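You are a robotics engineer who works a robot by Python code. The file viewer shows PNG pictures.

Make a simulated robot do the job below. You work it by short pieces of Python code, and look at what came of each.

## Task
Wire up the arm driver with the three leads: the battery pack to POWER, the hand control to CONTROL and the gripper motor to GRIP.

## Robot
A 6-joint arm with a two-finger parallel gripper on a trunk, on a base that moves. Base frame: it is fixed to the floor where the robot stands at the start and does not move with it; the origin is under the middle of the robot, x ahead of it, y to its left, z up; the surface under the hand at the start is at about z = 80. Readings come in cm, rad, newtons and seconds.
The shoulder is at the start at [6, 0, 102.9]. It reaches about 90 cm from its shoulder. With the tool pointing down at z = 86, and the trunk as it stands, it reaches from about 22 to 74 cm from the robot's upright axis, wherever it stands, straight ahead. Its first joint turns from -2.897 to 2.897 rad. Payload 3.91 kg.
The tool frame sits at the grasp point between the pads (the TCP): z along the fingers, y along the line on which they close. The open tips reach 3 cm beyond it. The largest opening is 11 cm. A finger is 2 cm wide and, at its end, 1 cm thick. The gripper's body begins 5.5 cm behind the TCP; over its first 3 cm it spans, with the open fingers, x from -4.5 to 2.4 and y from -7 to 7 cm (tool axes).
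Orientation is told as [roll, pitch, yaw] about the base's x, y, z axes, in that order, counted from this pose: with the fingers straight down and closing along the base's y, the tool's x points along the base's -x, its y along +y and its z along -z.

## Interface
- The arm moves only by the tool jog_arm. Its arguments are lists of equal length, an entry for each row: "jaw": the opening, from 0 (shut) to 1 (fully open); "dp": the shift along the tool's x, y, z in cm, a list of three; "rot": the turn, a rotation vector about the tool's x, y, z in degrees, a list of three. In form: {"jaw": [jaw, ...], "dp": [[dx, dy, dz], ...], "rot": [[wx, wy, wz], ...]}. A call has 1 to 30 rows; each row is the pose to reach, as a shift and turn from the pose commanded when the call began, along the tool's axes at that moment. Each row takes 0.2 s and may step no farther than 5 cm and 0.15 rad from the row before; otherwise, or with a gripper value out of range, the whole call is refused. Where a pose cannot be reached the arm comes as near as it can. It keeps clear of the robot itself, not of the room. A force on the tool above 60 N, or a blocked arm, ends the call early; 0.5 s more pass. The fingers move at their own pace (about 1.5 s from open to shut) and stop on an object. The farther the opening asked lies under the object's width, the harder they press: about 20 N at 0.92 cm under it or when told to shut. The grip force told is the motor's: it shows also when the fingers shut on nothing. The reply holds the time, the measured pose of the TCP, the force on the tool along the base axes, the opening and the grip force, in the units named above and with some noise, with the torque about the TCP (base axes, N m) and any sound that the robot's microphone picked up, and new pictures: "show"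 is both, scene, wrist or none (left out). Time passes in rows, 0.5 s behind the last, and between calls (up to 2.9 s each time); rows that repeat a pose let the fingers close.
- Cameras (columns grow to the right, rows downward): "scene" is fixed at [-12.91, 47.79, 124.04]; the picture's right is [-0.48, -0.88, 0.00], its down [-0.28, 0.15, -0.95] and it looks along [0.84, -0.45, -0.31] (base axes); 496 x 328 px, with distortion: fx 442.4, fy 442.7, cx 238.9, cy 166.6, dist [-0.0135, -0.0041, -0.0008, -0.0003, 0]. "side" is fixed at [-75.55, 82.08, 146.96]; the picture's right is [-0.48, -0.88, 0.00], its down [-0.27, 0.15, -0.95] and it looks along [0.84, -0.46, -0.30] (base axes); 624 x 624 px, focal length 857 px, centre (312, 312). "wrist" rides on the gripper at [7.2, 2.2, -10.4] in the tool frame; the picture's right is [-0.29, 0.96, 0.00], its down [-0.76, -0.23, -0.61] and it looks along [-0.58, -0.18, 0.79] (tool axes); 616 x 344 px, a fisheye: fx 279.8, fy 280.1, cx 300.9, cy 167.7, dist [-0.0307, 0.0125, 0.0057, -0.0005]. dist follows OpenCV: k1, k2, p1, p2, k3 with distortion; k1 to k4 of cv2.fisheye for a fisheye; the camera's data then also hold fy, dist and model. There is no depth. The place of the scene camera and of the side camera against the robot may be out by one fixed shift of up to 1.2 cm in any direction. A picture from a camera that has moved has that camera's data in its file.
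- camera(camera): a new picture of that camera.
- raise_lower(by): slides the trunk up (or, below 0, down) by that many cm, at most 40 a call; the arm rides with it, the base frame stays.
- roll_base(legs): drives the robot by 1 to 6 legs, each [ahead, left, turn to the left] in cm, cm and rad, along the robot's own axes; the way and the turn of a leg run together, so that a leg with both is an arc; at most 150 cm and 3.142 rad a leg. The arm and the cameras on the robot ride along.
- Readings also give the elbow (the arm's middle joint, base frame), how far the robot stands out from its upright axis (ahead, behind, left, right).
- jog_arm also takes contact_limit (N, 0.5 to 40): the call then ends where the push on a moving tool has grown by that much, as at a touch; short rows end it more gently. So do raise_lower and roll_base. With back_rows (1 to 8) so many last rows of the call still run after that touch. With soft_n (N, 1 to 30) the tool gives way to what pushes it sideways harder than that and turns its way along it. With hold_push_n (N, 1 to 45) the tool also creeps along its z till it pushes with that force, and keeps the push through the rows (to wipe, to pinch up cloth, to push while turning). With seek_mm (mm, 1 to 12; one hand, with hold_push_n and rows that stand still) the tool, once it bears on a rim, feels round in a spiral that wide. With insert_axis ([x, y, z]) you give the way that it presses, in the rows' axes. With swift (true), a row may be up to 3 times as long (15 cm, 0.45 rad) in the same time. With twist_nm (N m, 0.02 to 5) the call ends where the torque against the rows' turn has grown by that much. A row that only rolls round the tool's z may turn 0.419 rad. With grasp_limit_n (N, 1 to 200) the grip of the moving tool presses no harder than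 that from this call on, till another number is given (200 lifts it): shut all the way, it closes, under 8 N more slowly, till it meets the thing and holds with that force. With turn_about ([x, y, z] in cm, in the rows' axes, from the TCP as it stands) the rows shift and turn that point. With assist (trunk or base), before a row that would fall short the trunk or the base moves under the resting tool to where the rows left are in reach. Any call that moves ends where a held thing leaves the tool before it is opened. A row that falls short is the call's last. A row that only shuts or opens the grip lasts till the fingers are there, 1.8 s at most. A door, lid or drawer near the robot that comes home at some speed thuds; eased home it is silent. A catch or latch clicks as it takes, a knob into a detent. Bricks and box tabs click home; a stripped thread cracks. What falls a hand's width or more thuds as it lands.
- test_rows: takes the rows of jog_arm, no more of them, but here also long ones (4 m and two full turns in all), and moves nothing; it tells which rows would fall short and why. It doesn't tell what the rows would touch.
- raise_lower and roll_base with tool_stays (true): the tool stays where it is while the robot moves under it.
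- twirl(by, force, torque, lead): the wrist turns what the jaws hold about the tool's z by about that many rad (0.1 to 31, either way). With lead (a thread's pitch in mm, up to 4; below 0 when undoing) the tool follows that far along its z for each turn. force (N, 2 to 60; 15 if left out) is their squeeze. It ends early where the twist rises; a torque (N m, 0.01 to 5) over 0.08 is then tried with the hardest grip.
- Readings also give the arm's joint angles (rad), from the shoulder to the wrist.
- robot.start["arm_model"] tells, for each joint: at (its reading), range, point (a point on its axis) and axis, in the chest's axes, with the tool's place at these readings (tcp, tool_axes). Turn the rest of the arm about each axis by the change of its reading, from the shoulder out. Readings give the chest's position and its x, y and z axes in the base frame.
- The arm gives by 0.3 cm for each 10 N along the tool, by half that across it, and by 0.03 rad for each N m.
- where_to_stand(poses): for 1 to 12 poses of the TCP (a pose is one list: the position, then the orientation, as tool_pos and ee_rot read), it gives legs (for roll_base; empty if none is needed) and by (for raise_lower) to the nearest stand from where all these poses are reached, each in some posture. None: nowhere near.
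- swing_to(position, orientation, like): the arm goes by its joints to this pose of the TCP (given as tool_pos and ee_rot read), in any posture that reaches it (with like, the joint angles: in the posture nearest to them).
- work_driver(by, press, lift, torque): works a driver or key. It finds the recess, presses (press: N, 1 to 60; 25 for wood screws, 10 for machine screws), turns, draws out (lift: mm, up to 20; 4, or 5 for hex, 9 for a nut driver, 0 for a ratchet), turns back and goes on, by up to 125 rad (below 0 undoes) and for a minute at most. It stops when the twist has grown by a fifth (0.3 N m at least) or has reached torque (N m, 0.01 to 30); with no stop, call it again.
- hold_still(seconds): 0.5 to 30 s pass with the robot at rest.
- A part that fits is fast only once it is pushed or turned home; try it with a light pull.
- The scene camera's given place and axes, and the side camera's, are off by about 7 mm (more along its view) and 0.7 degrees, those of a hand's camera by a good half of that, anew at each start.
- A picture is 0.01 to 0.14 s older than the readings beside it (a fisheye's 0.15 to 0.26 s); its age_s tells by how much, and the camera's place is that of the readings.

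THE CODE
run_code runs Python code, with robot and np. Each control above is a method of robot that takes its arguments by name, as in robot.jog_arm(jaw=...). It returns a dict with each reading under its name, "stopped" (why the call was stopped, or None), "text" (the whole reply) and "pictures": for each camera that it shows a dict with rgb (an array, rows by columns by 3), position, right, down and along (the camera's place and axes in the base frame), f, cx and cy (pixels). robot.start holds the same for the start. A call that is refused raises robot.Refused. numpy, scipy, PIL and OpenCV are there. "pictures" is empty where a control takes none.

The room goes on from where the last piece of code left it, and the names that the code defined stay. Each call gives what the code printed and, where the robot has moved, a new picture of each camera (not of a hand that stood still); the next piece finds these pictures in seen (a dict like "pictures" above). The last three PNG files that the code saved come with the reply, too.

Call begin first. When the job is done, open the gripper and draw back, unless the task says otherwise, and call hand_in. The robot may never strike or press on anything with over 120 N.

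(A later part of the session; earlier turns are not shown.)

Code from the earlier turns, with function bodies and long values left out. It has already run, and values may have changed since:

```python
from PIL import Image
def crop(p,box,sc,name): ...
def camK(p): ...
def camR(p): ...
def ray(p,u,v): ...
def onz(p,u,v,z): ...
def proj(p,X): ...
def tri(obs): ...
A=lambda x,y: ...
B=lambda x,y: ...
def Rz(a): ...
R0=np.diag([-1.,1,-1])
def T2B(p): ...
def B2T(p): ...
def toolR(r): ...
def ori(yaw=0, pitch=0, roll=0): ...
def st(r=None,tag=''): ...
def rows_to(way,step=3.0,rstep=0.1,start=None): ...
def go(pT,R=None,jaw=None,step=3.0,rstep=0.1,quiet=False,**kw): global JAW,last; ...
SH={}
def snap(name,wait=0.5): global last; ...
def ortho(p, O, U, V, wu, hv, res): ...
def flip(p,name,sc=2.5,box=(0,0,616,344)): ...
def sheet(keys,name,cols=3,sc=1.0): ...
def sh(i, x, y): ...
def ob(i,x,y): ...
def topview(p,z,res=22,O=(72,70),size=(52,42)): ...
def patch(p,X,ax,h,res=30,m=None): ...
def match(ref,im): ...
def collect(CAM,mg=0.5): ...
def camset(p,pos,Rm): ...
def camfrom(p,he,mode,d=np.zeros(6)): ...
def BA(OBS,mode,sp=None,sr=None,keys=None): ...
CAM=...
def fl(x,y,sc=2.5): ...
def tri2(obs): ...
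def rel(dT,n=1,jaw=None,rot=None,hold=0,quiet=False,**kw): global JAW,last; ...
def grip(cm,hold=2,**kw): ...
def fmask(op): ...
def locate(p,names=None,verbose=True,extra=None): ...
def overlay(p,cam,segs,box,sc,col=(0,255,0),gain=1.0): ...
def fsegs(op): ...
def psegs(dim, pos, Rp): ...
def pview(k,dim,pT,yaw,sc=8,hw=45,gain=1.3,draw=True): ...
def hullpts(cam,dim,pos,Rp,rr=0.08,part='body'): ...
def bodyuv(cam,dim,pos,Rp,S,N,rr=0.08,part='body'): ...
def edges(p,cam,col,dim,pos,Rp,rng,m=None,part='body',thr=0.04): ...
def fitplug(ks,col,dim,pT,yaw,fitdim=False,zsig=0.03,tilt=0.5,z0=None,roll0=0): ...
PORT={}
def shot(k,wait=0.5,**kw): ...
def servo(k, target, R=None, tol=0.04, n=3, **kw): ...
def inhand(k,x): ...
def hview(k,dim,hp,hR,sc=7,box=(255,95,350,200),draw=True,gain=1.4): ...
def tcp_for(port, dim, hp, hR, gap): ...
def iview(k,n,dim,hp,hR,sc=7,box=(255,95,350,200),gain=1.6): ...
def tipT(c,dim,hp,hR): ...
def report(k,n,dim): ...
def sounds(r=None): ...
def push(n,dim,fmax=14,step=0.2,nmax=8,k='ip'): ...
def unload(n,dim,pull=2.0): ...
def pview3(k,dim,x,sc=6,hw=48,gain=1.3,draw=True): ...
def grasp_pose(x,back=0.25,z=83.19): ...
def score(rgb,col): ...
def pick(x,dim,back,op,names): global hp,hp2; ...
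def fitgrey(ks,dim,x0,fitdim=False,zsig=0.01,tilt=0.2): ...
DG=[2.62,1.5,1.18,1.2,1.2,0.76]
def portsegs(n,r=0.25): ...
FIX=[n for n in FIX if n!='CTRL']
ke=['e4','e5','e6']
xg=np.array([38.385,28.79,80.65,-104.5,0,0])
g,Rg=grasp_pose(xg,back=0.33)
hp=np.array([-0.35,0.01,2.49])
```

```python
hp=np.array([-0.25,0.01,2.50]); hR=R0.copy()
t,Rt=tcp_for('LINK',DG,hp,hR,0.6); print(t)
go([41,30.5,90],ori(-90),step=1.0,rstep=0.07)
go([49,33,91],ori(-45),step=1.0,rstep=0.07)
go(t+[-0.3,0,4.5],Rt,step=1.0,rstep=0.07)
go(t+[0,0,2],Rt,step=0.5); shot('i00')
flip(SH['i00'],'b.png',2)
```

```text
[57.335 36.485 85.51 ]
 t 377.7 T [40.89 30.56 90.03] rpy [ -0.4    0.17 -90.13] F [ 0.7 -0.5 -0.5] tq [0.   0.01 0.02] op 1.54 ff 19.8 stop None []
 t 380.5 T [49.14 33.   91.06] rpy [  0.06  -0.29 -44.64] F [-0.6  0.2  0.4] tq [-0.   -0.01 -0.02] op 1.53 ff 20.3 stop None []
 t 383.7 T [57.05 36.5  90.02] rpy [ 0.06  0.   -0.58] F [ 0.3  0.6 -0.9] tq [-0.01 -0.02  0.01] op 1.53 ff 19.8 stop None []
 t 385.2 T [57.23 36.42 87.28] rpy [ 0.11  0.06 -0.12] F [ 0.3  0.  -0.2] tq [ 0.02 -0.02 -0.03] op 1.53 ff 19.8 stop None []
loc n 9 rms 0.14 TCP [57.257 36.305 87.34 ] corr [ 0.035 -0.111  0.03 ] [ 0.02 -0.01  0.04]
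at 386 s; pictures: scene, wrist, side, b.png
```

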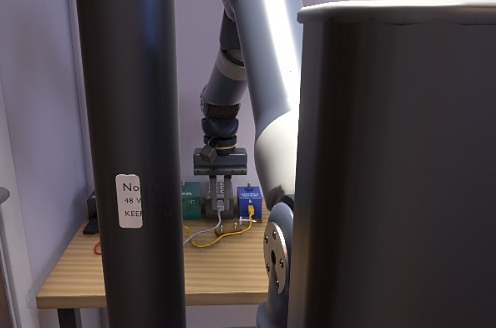

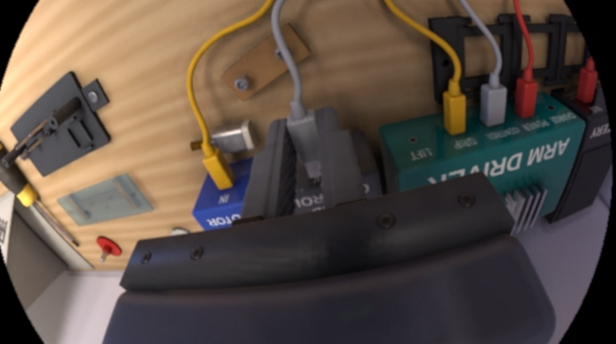

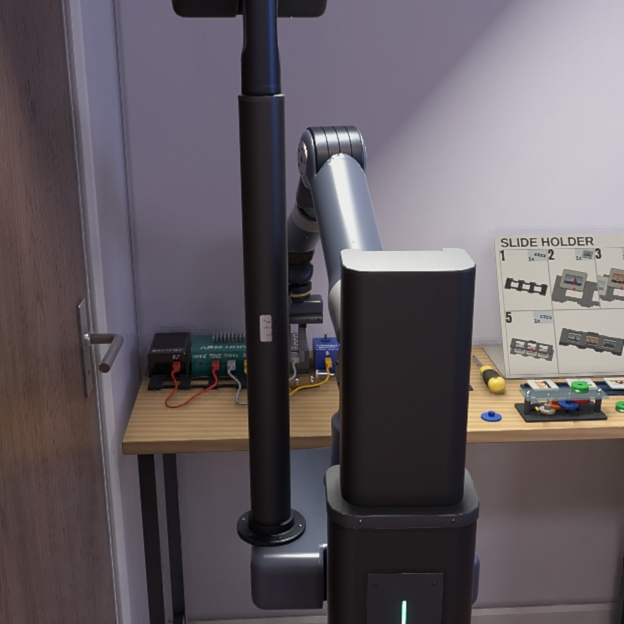

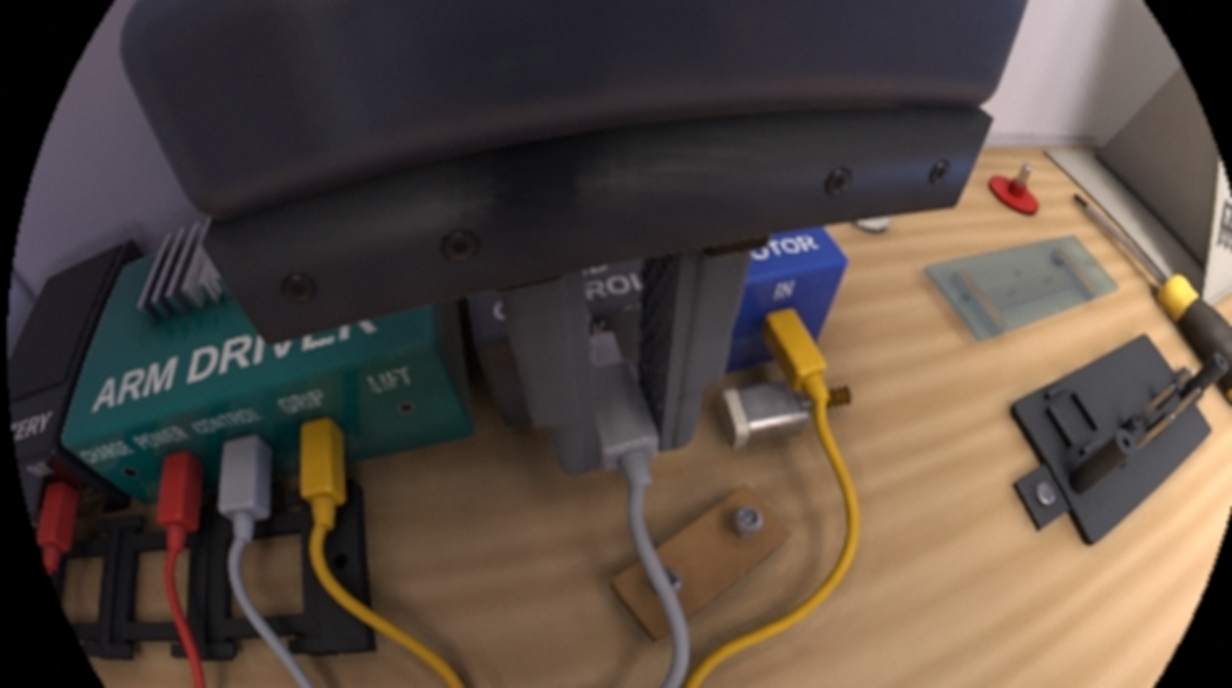

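```python
e=t-B2T(CAM['i00']['TP'])
rel([e[0],e[1],0],1,quiet=True); rel([0,0,e[2]],8,contact_limit=4)
t,Rt=tcp_for('LINK',DG,hp,hR,0.4)
servo('i0',t,Rt,0.04,5,contact_limit=4)
Image.fromarray(iview('i0','LINK',DG,hp,hR,gain=1.8)).save('a.png')
Image.fromarray(np.hstack([topview(CAM[k],81,50,(61,42),(14,12)) for k in ['i00','i0']])).save('b.png')
```

```text
t 388.3 T [57.39 36.63 85.6 ] rpy [0.17 0.06 0.4 ] F [-0.4  1.   0.2] tq [ 0.02 -0.   -0.01] op 1.53 ff 19.6 stop None []
loc n 7 rms 0.13 TCP [57.399 36.499 85.612] corr [-0.003 -0.1    0.032] [ 0.01 -0.01  0.01]
loc n 7 rms 0.12 TCP [57.539 36.444 85.482] corr [-0.08   0.054  0.052] [ 0.02 -0.    0.  ]
loc n 7 rms 0.16 TCP [57.487 36.511 85.512] corr [ 0.011 -0.022 -0.108] [ 0.03  0.   -0.05]
loc n 8 rms 0.13 TCP [57.584 36.468 85.559] corr [-0.035 -0.043 -0.041] [-0.   -0.    0.02]
loc n 7 rms 0.14 TCP [57.554 36.537 85.443] corr [0.047 0.023 0.083] [ 0.   -0.01  0.01]
loc n 7 rms 0.16 TCP [57.509 36.465 85.589] corr [ 0.011  0.098 -0.001] [ 0.04 -0.   -0.03]
servo err [ 0.026  0.02  -0.079] [ 0.24  0.06 -0.36]
at 394 s; pictures: scene, wrist, side, a.png, b.png
```

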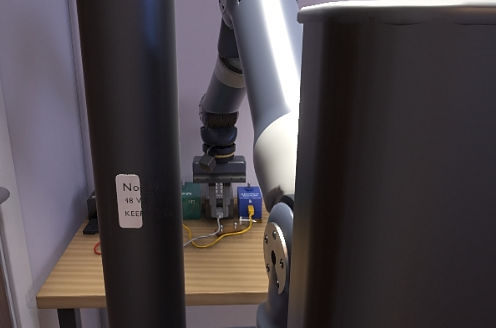

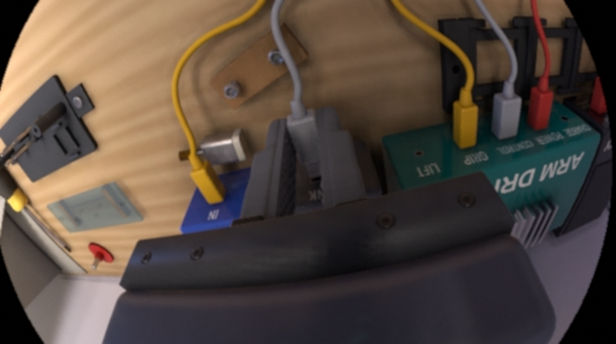

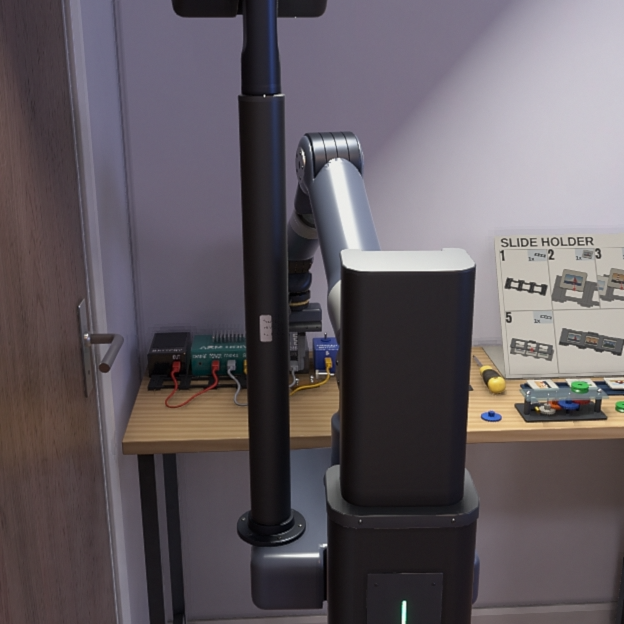

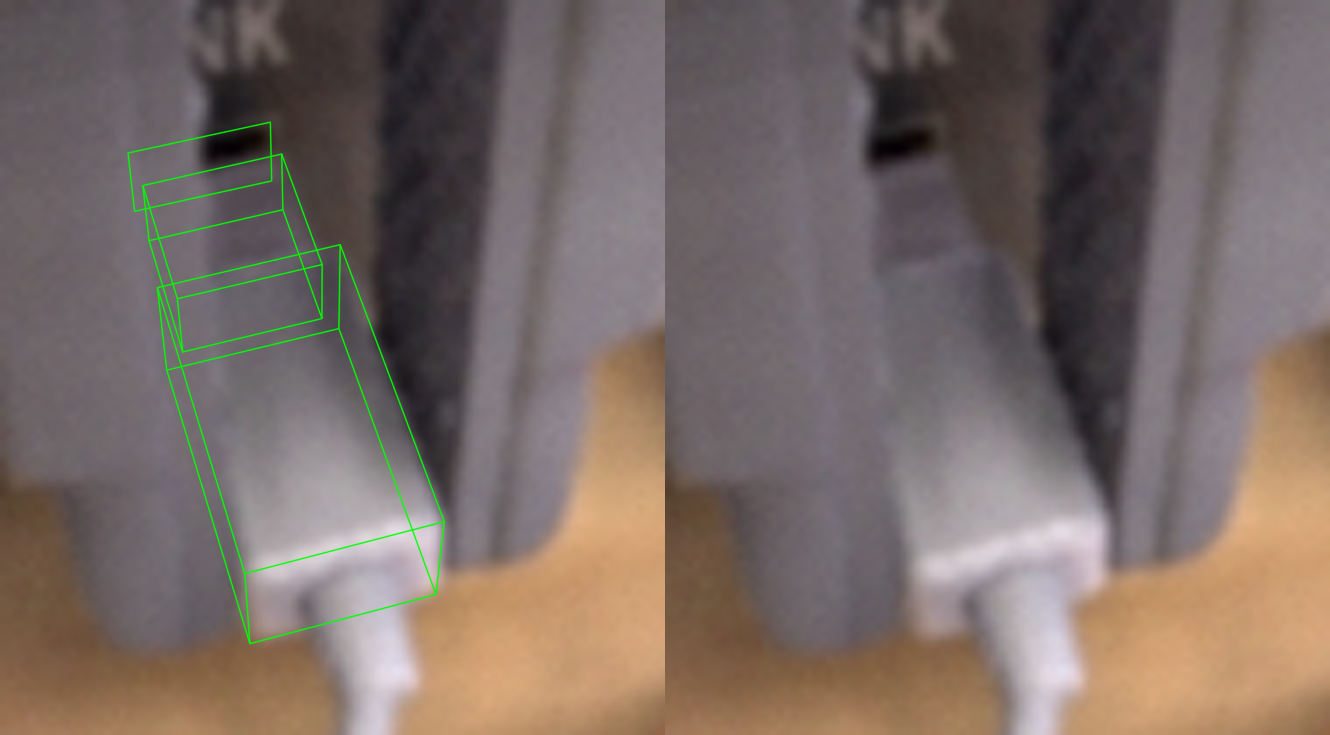

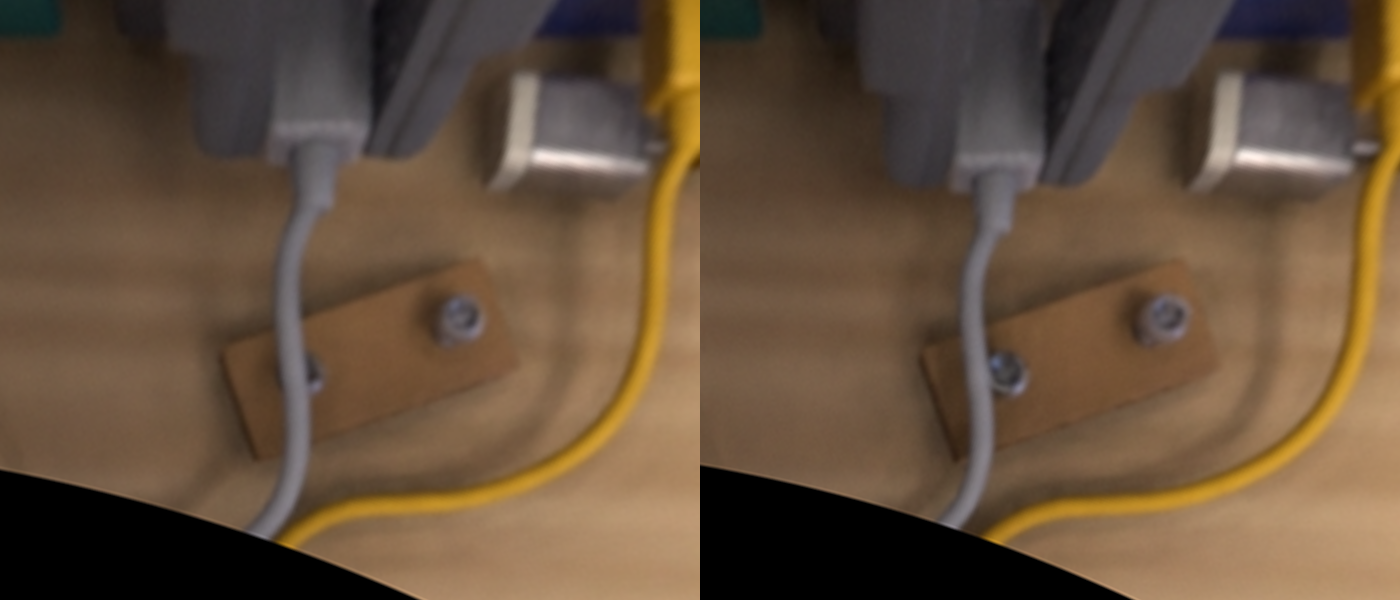

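```python
rel([0.15,0.01,-0.08],1,rot=[0.15,0,-0.2],quiet=True); report('i1','LINK',DG)
e=tipT(CAM['i1'],DG,hp,hR)-PORT['LINK']
rel([0.5-e[0],-e[1],-e[2]],8,contact_limit=5); sounds()
c=report('i1','LINK',DG)
if (tipT(c,DG,hp,hR)-PORT['LINK'])[0]>0.2:
    push('LINK',DG,fmax=13,nmax=9)
    Image.fromarray(iview('ip','LINK',DG,hp,hR,gain=2.0)).save('a.png')
```

```text
loc n 7 rms 0.14 TCP [57.561 36.479 85.538] corr [-0.008 -0.021 -0.022] [ 0.05  0.   -0.05]
tip-port [-0.372 -0.004  0.031] meanF [ 0. -0. -0.] tq [-0.   -0.01  0.01]
 t 397.4 T [58.33 36.53 85.48] rpy [ 0.   -0.29  0.17] F [2.3 0.8 0. ] tq [ 0.01 -0.09  0.01] op 1.53 ff 19.9 stop stopped in row 8: the force on the tool changed by as much as was asked; the commanded pose now lies on the row's line, as far along as the tool got []
>> stopped in row 8: the force on the tool changed by as much as was asked; the commanded pose now lies on the row's line, as far along as the tool got
loc n 8 rms 0.15 TCP [58.269 36.467 85.491] corr [-0.039 -0.055  0.021] [ 0.1   0.01 -0.03]
tip-port [ 0.351 -0.008 -0.001] meanF [2.6 0.7 0.7] tq [ 0.03 -0.09  0.02]
loc n 8 rms 0.14 TCP [58.298 36.467 85.5  ] corr [-0.037 -0.067  0.02 ] [ 0.01 -0.   -0.02]
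tip-port [ 0.36  -0.006 -0.012] meanF [-2.2  0.4  2.7] tq [0.   0.   0.05]
loc n 8 rms 0.13 TCP [58.464 36.472 85.517] corr [ 0.098 -0.043 -0.133] [ 0.02  0.   -0.  ]
tip-port [ 0.518  0.001 -0.004] meanF [-5.   0.8  3.4] tq [0.03 0.05 0.04]
loc n 8 rms 0.12 TCP [58.49  36.49  85.524] corr [ 0.098 -0.038 -0.126] [ 0.02 -0.    0.13]
tip-port [ 0.543  0.006 -0.   ] meanF [-5.8 -1.4  3.2] tq [ 0.01  0.   -0.01]
loc n 8 rms 0.12 TCP [58.579 36.478 85.522] corr [ 0.002 -0.08   0.042] [ 0.04  0.   -0.06]
tip-port [ 0.624  0.    -0.01 ] meanF [-8.  -0.1  3.8] tq [-0.04  0.1  -0.04]
loc n 8 rms 0.12 TCP [58.867 36.484 85.518] corr [-0.035  0.008 -0.112] [ 0.01 -0.   -0.01]
tip-port [ 0.919  0.015 -0.005] meanF [-6.5  0.6  2.5] tq [0.02 0.11 0.03]
>> heard: snap
loc n 8 rms 0.15 TCP [59.033 36.497 85.526] corr [ 0.119 -0.096 -0.084] [ 0.1   0.01 -0.14]
tip-port [ 1.08   0.026 -0.004] meanF [-7.7  0.8  2.9] tq [0.01 0.1  0.  ]
loc n 8 rms 0.12 TCP [59.072 36.491 85.529] corr [ 0.114 -0.099 -0.081] [ 0.11  0.01 -0.03]
tip-port [ 1.109  0.021 -0.011] meanF [-11.4   1.1   3.6] tq [0.03 0.19 0.04]
loc n 8 rms 0.14 TCP [59.097 36.501 85.549] corr [-0.024 -0.     0.009] [ 0.06  0.   -0.04]
tip-port [ 1.117  0.022 -0.01 ] meanF [-17.7  -0.3   5.4] tq [0.01 0.27 0.  ]
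at 410 s; pictures: scene, wrist, side, a.png
```

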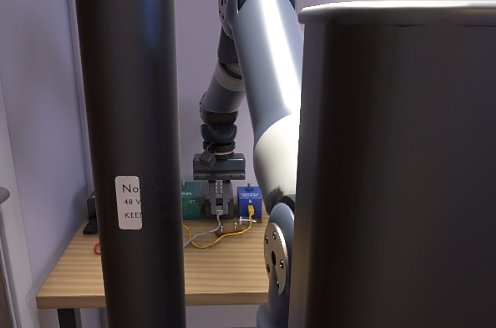

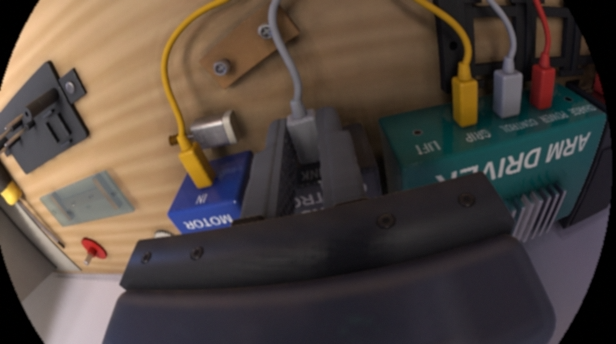

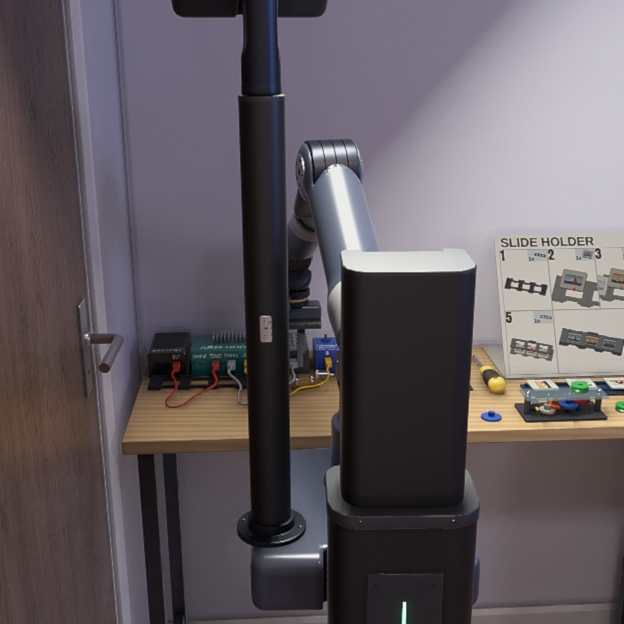

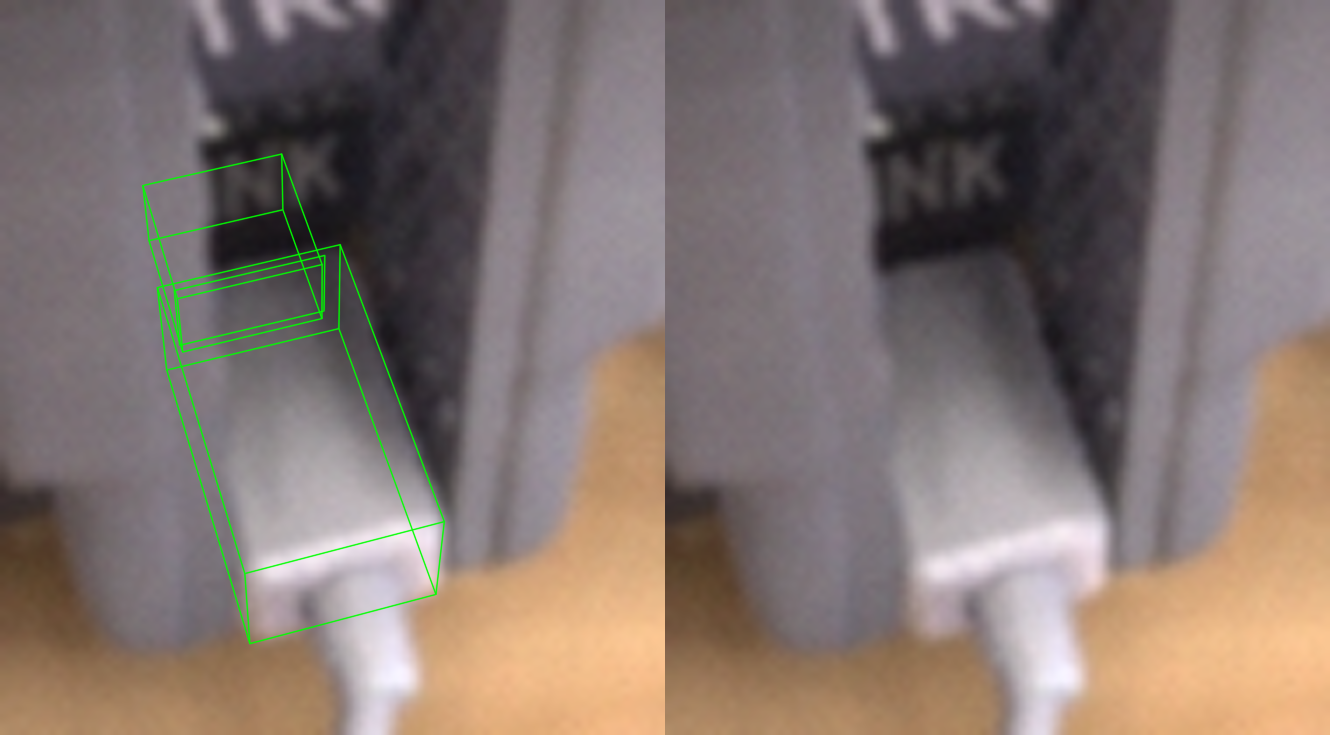

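```python
unload('LINK',DG)
rel([0.05,0,0],1,hold=1,quiet=True)
grip(2.3,hold=3); sounds()
rel([-0.1,0,6],8,contact_limit=5)
FIX=[n for n in FIX if n!='LINK']
go([61,34,95],ori(0,-8),jaw=2.3/11); grip(11); shot('z1')
go([61,51,95],ori(0,-8)); shot('z2')
go([52,45,93],ori(0,20)); shot('z3')
go([46,44,104],ori(0)); shot('z4')
Image.fromarray(np.vstack([topview(CAM['z2'],83.55,60,(63,63),(22,7)),topview(CAM['z1'],83.55,60,(63,48),(22,7))])).save('a.png')
flip(SH['z3'],'b.png',2.5)
Image.fromarray(np.vstack([topview(CAM[k],80.7,22,(68,68),(62,30)) for k in ['s1','z4']])).save('c.png')
```

```text
loc n 8 rms 0.13 TCP [59.077 36.502 85.524] corr [-0.017 -0.009  0.004] [ 0.04 -0.   -0.02]
tip-port [ 1.115  0.023 -0.016] meanF [-9.2 -1.1  2.4] tq [-0.01  0.13 -0.02]
loc n 8 rms 0.12 TCP [59.048 36.499 85.508] corr [-0.029 -0.004  0.008] [ 0.05 -0.    0.06]
tip-port [ 1.108  0.024 -0.007] meanF [-2.2  1.   1.6] tq [0.02 0.05 0.01]
loc n 8 rms 0.13 TCP [59.042 36.497 85.508] corr [-0.034 -0.005  0.008] [ 0.06 -0.    0.05]
tip-port [ 1.105  0.022 -0.004] meanF [ 0.4  1.7 -0.3] tq [0.02 0.01 0.03]
loc n 8 rms 0.13 TCP [59.035 36.492 85.491] corr [-0.032 -0.006  0.001] [0.   0.   0.02]
tip-port [ 1.11   0.02  -0.008] meanF [ 3.4  1.2 -0.9] tq [ 0.03 -0.04  0.04]
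 t 417.7 T [58.95 36.46 85.32] rpy [ 0.17 -0.11  0.11] F [-0.8 -0.8 -0.3] tq [0.01 0.   0.02] op 2.31 ff 0.0 stop None []
 t 420.6 T [58.93 36.53 91.42] rpy [ 0.17 -0.11  0.11] F [-0.3  0.7 -0.5] tq [-0.    0.01  0.  ] op 2.31 ff 0.1 stop None []
 t 421.6 T [61.08 33.87 94.98] rpy [-0.17  8.08  0.05] F [0.7 0.2 0.4] tq [-0.04 -0.03  0.  ] op 2.31 ff 0.0 stop None []
 t 423.3 T [61.03 33.96 95.04] rpy [-0.29  8.25 -0.18] F [-0.3  0.3 -0.8] tq [-0.02 -0.01 -0.02] op 10.98 ff 0.1 stop None []
loc n 7 rms 0.07 TCP [61.069 33.973 95.016] corr [ 0.035  0.014 -0.024] [ 0.01 -0.    0.02]
 t 425.5 T [60.88 50.94 95.05] rpy [ 0.06  7.85 -0.  ] F [0.7 0.6 0.7] tq [0.   0.01 0.02] op 10.98 ff 0.0 stop None []
loc n 4 rms 0.03 TCP [60.937 51.101 95.046] corr [ 0.112  0.076 -0.084] [ 0.01 -0.    0.  ]
 t 427.4 T [51.96 44.98 93.01] rpy [ -0.06 -19.82   0.17] F [-0.1 -0.  -0.5] tq [-0.01  0.    0.01] op 10.98 ff 0.1 stop None []
loc n 12 rms 0.10 TCP [52.016 44.904 93.03 ] corr [ 0.013 -0.039  0.   ] [-0.01 -0.01  0.06]
 t 429.9 T [ 45.8   44.02 103.87] rpy [-0.   -0.34  0.17] F [-0.4 -0.1  0.4] tq [-0.01 -0.03  0.03] op 10.98 ff 0.1 stop None []
loc n 9 rms 0.19 TCP [ 45.848  44.081 103.86 ] corr [ 0.044  0.053 -0.01 ] [ 0.01 -0.    0.02]
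at 430 s; pictures: scene, wrist, side, a.png, b.png, c.png
```

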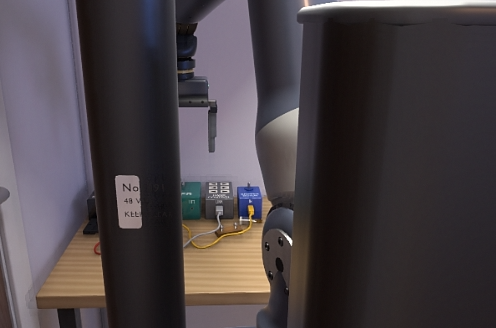

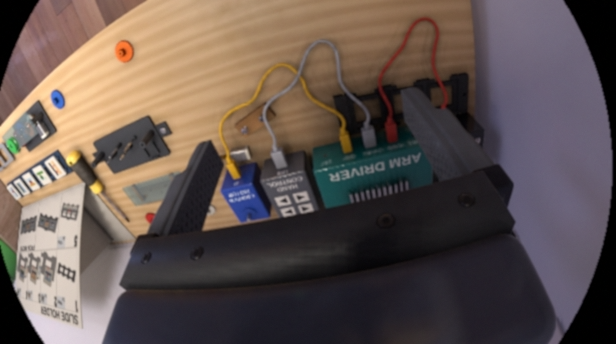

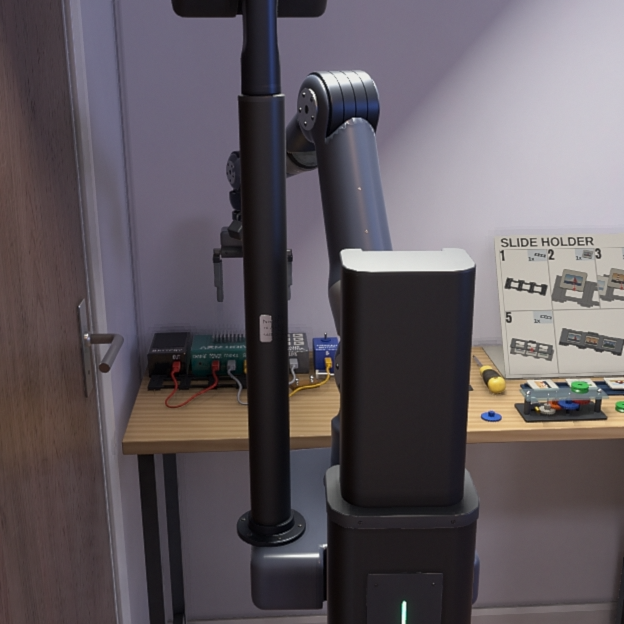

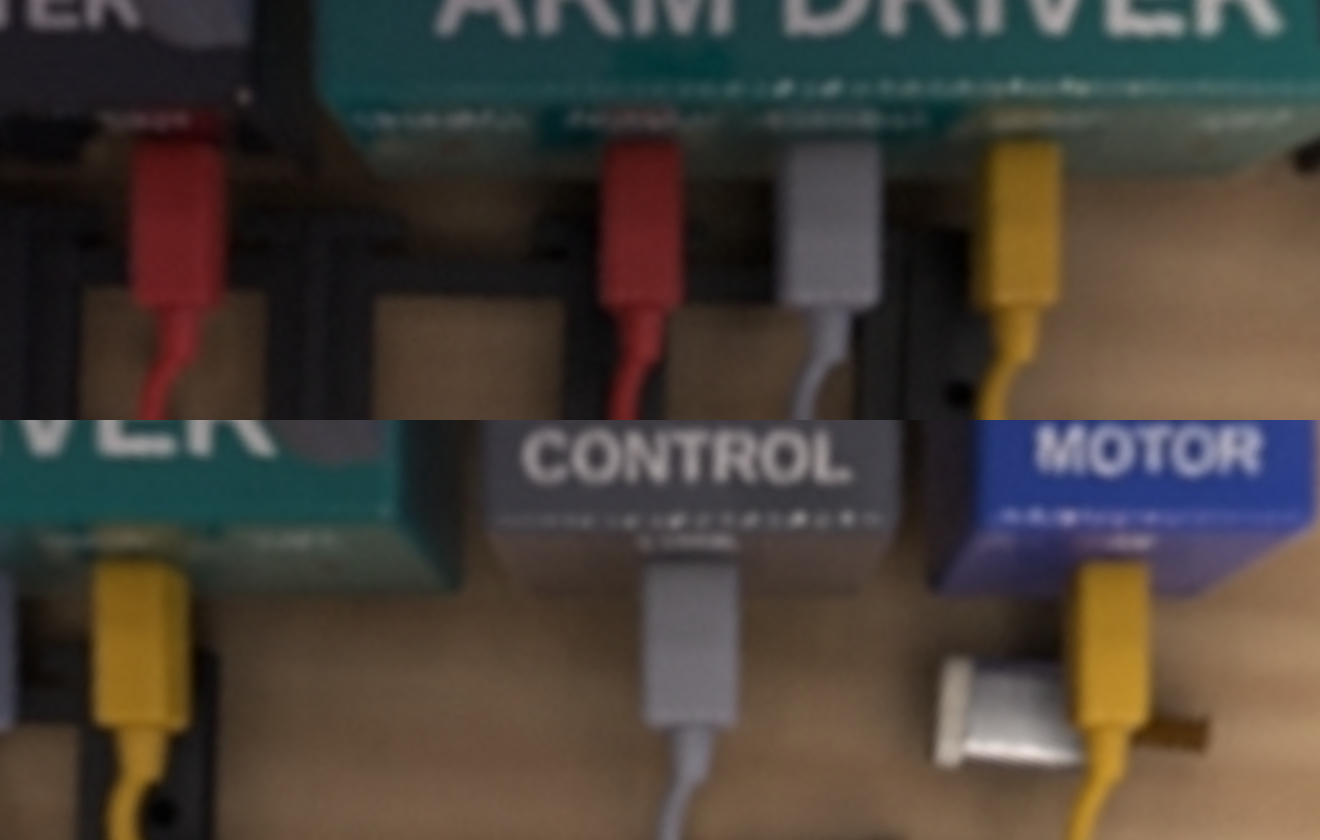

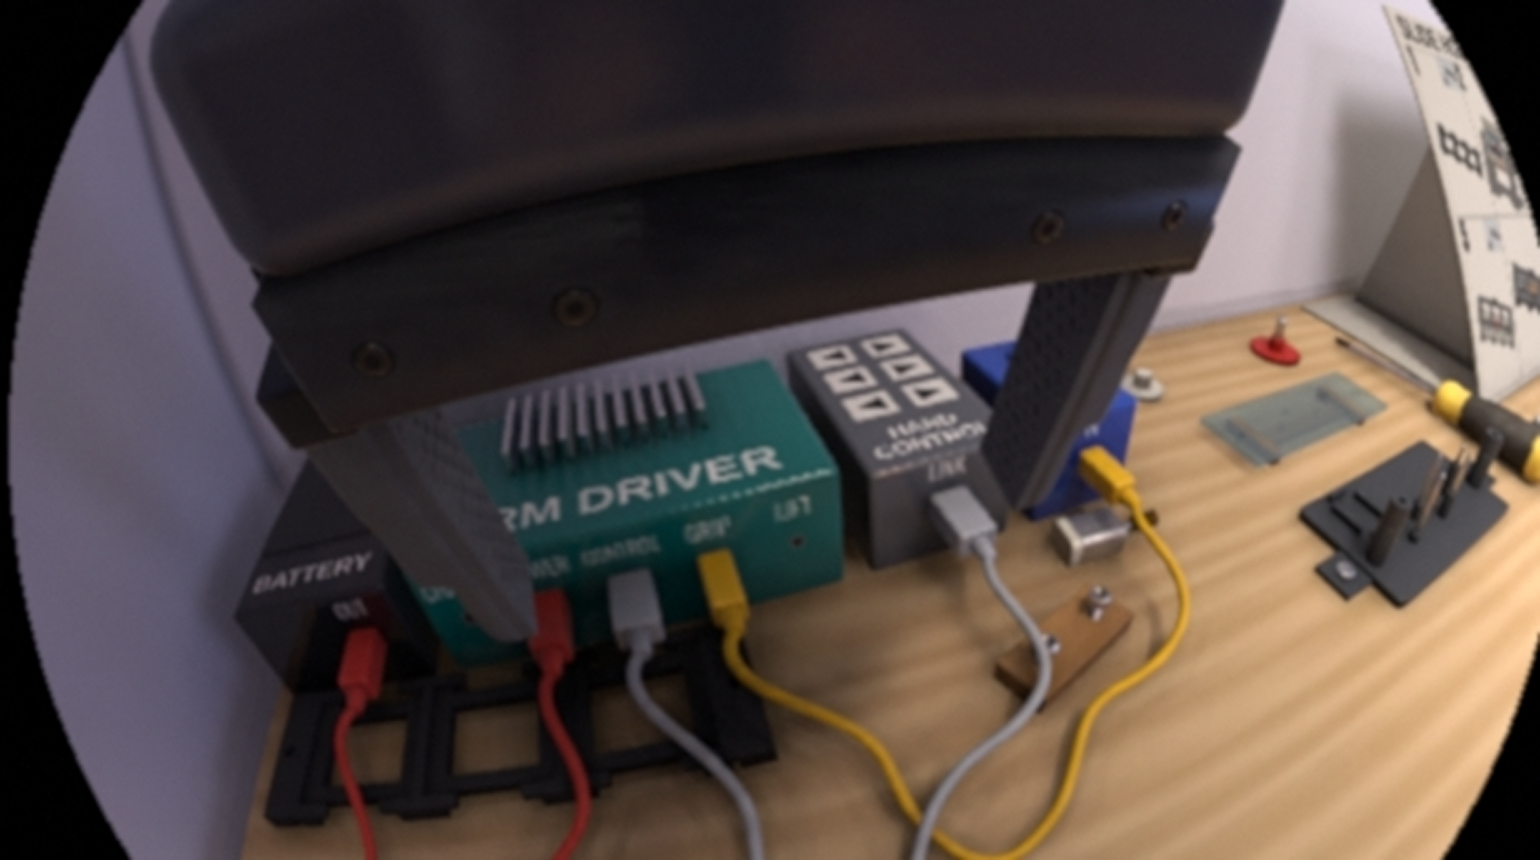

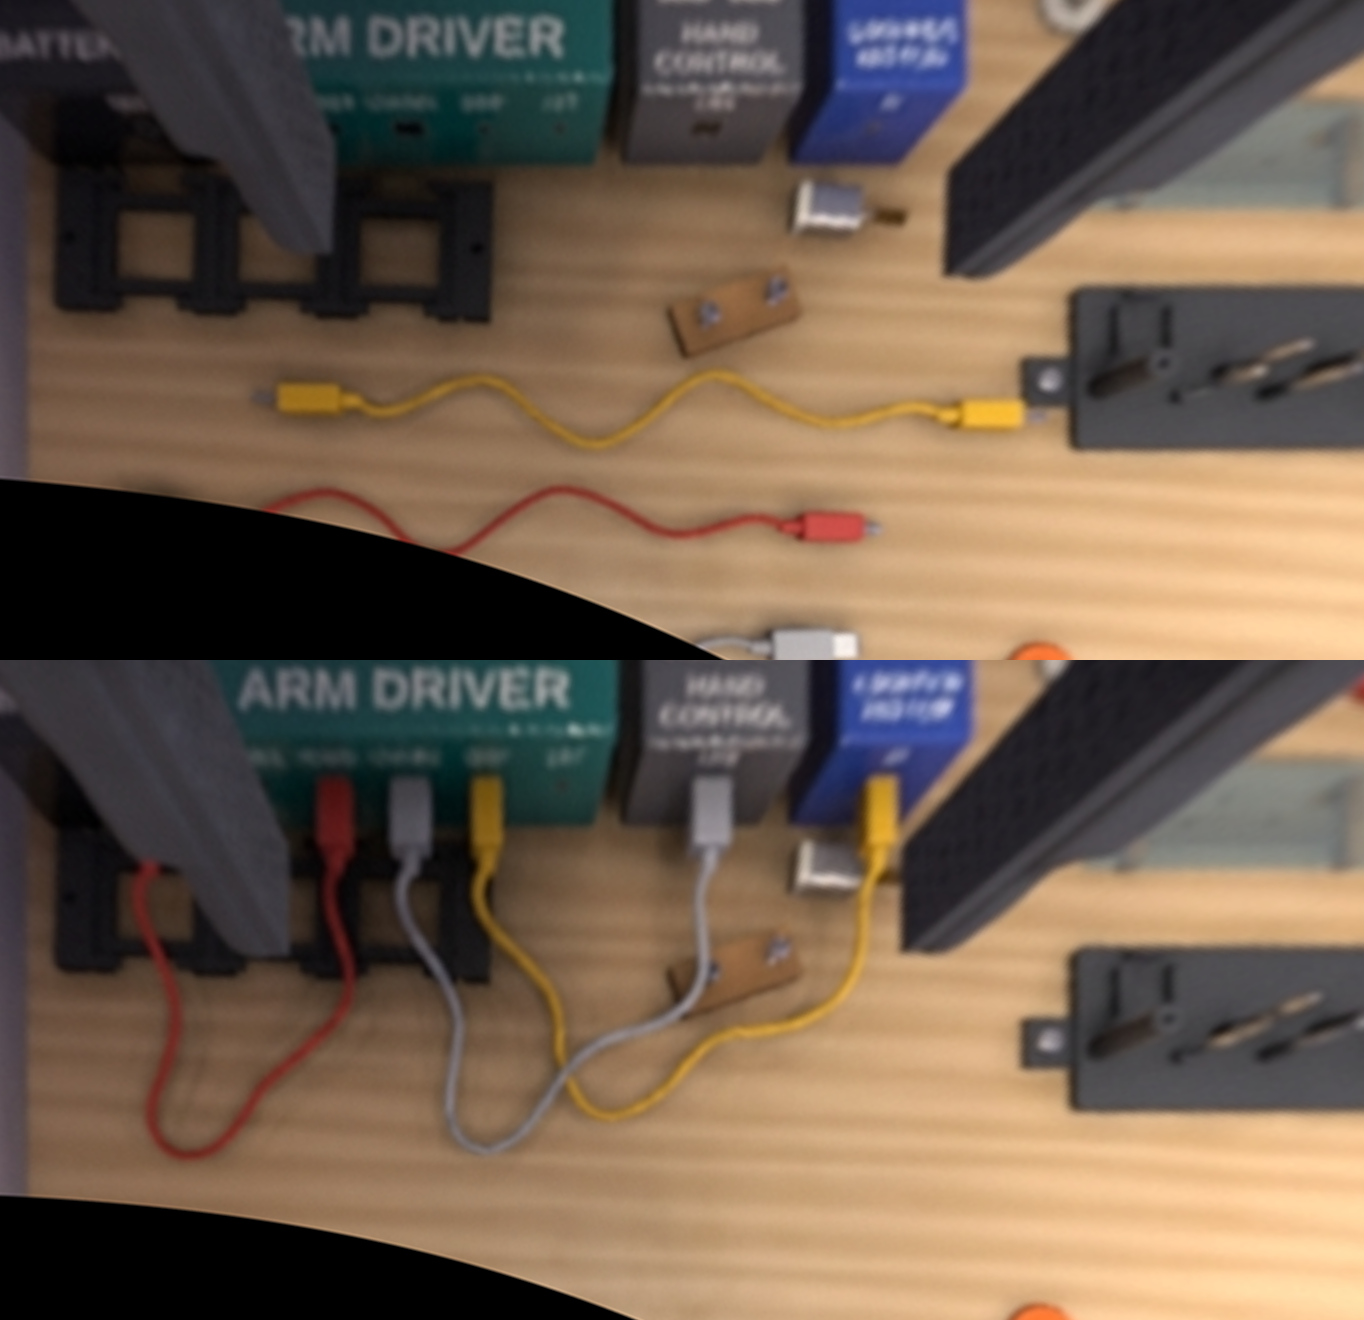

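```python
go([41,38,108],ori(0),jaw=1); last=robot.hold_still(seconds=2); sounds(); st(); shot('end'); flip(SH['end'],'a.png',2.5)
```

```text
t 431.5 T [ 41.17  38.02 108.  ] rpy [0.11 0.   0.23] F [1.  0.8 0.3] tq [0.   0.04 0.01] op 10.98 ff 0.0 stop None []
 t 433.5 T [ 41.2   38.05 107.99] rpy [0.   0.06 0.17] F [-0.2 -0.4  0.9] tq [-0.01  0.    0.04] op 10.98 ff 0.1 stop None []
loc n 2 rms 0.09 TCP [ 41.257  38.091 107.998] corr [0.061 0.037 0.008] [ 0.01 -0.01 -0.  ]
at 434 s; pictures: scene, wrist, side, a.png
```

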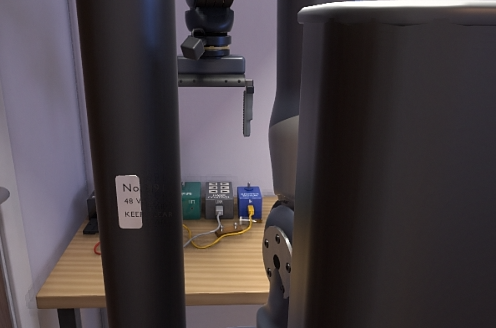

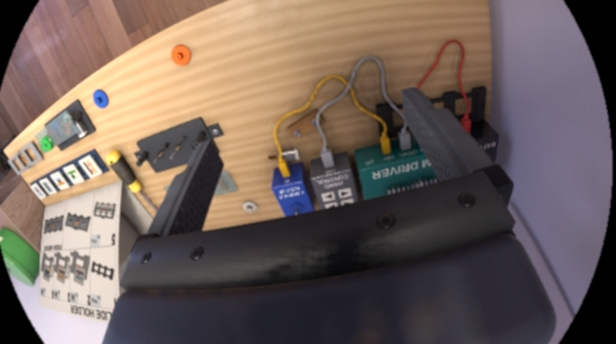

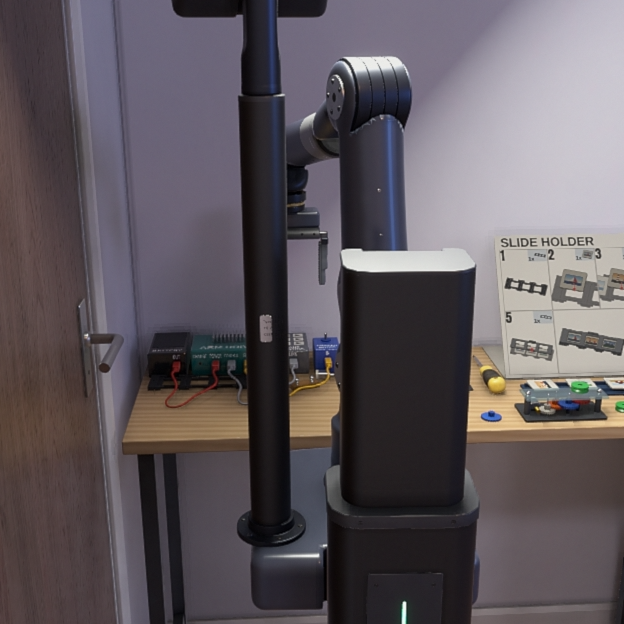

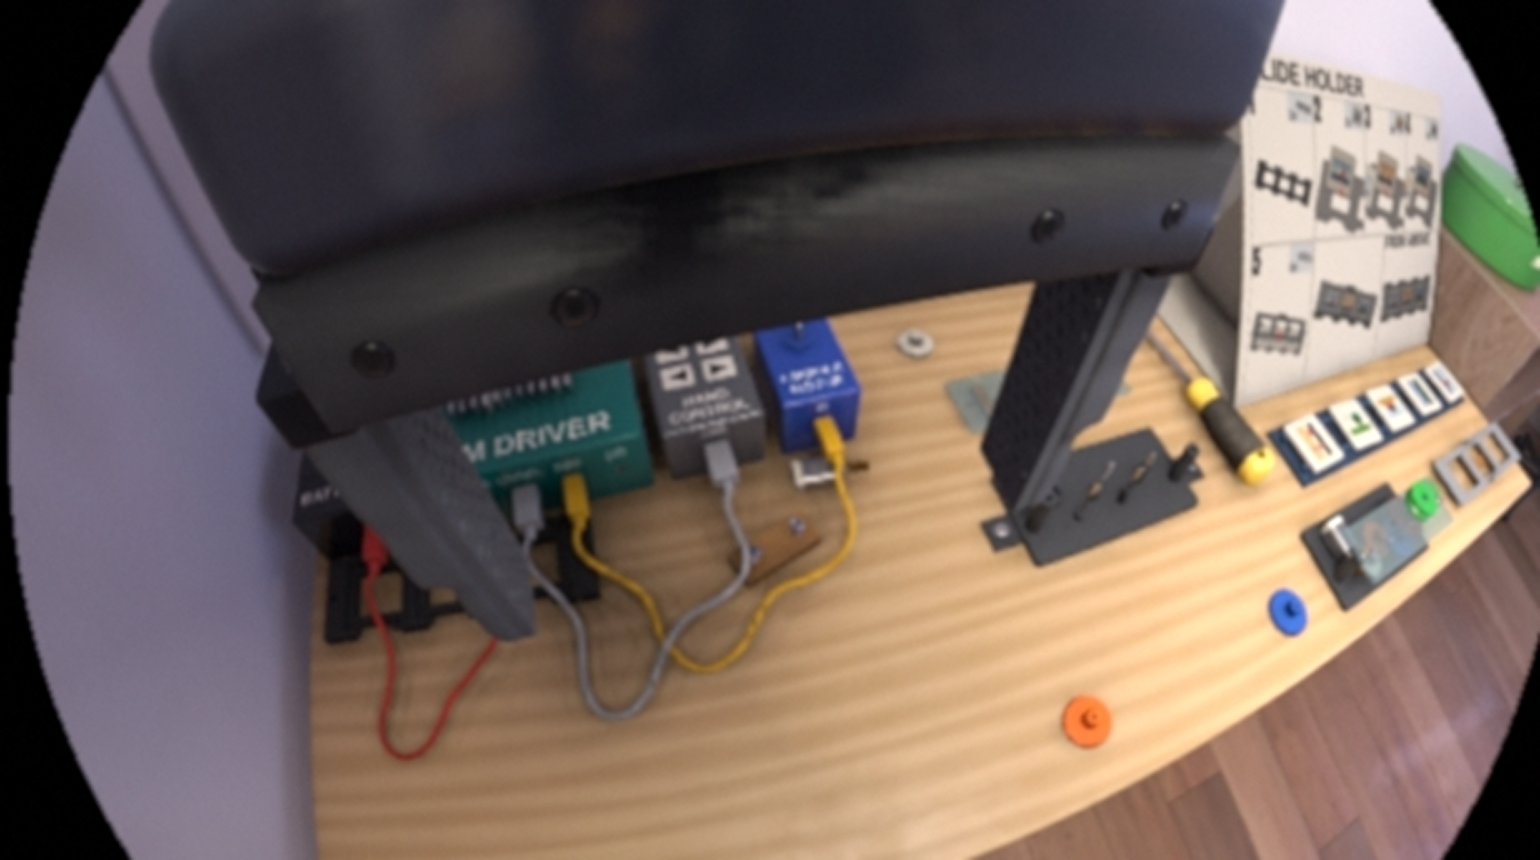

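Request:
hand_in()

```text
Handed in.
```

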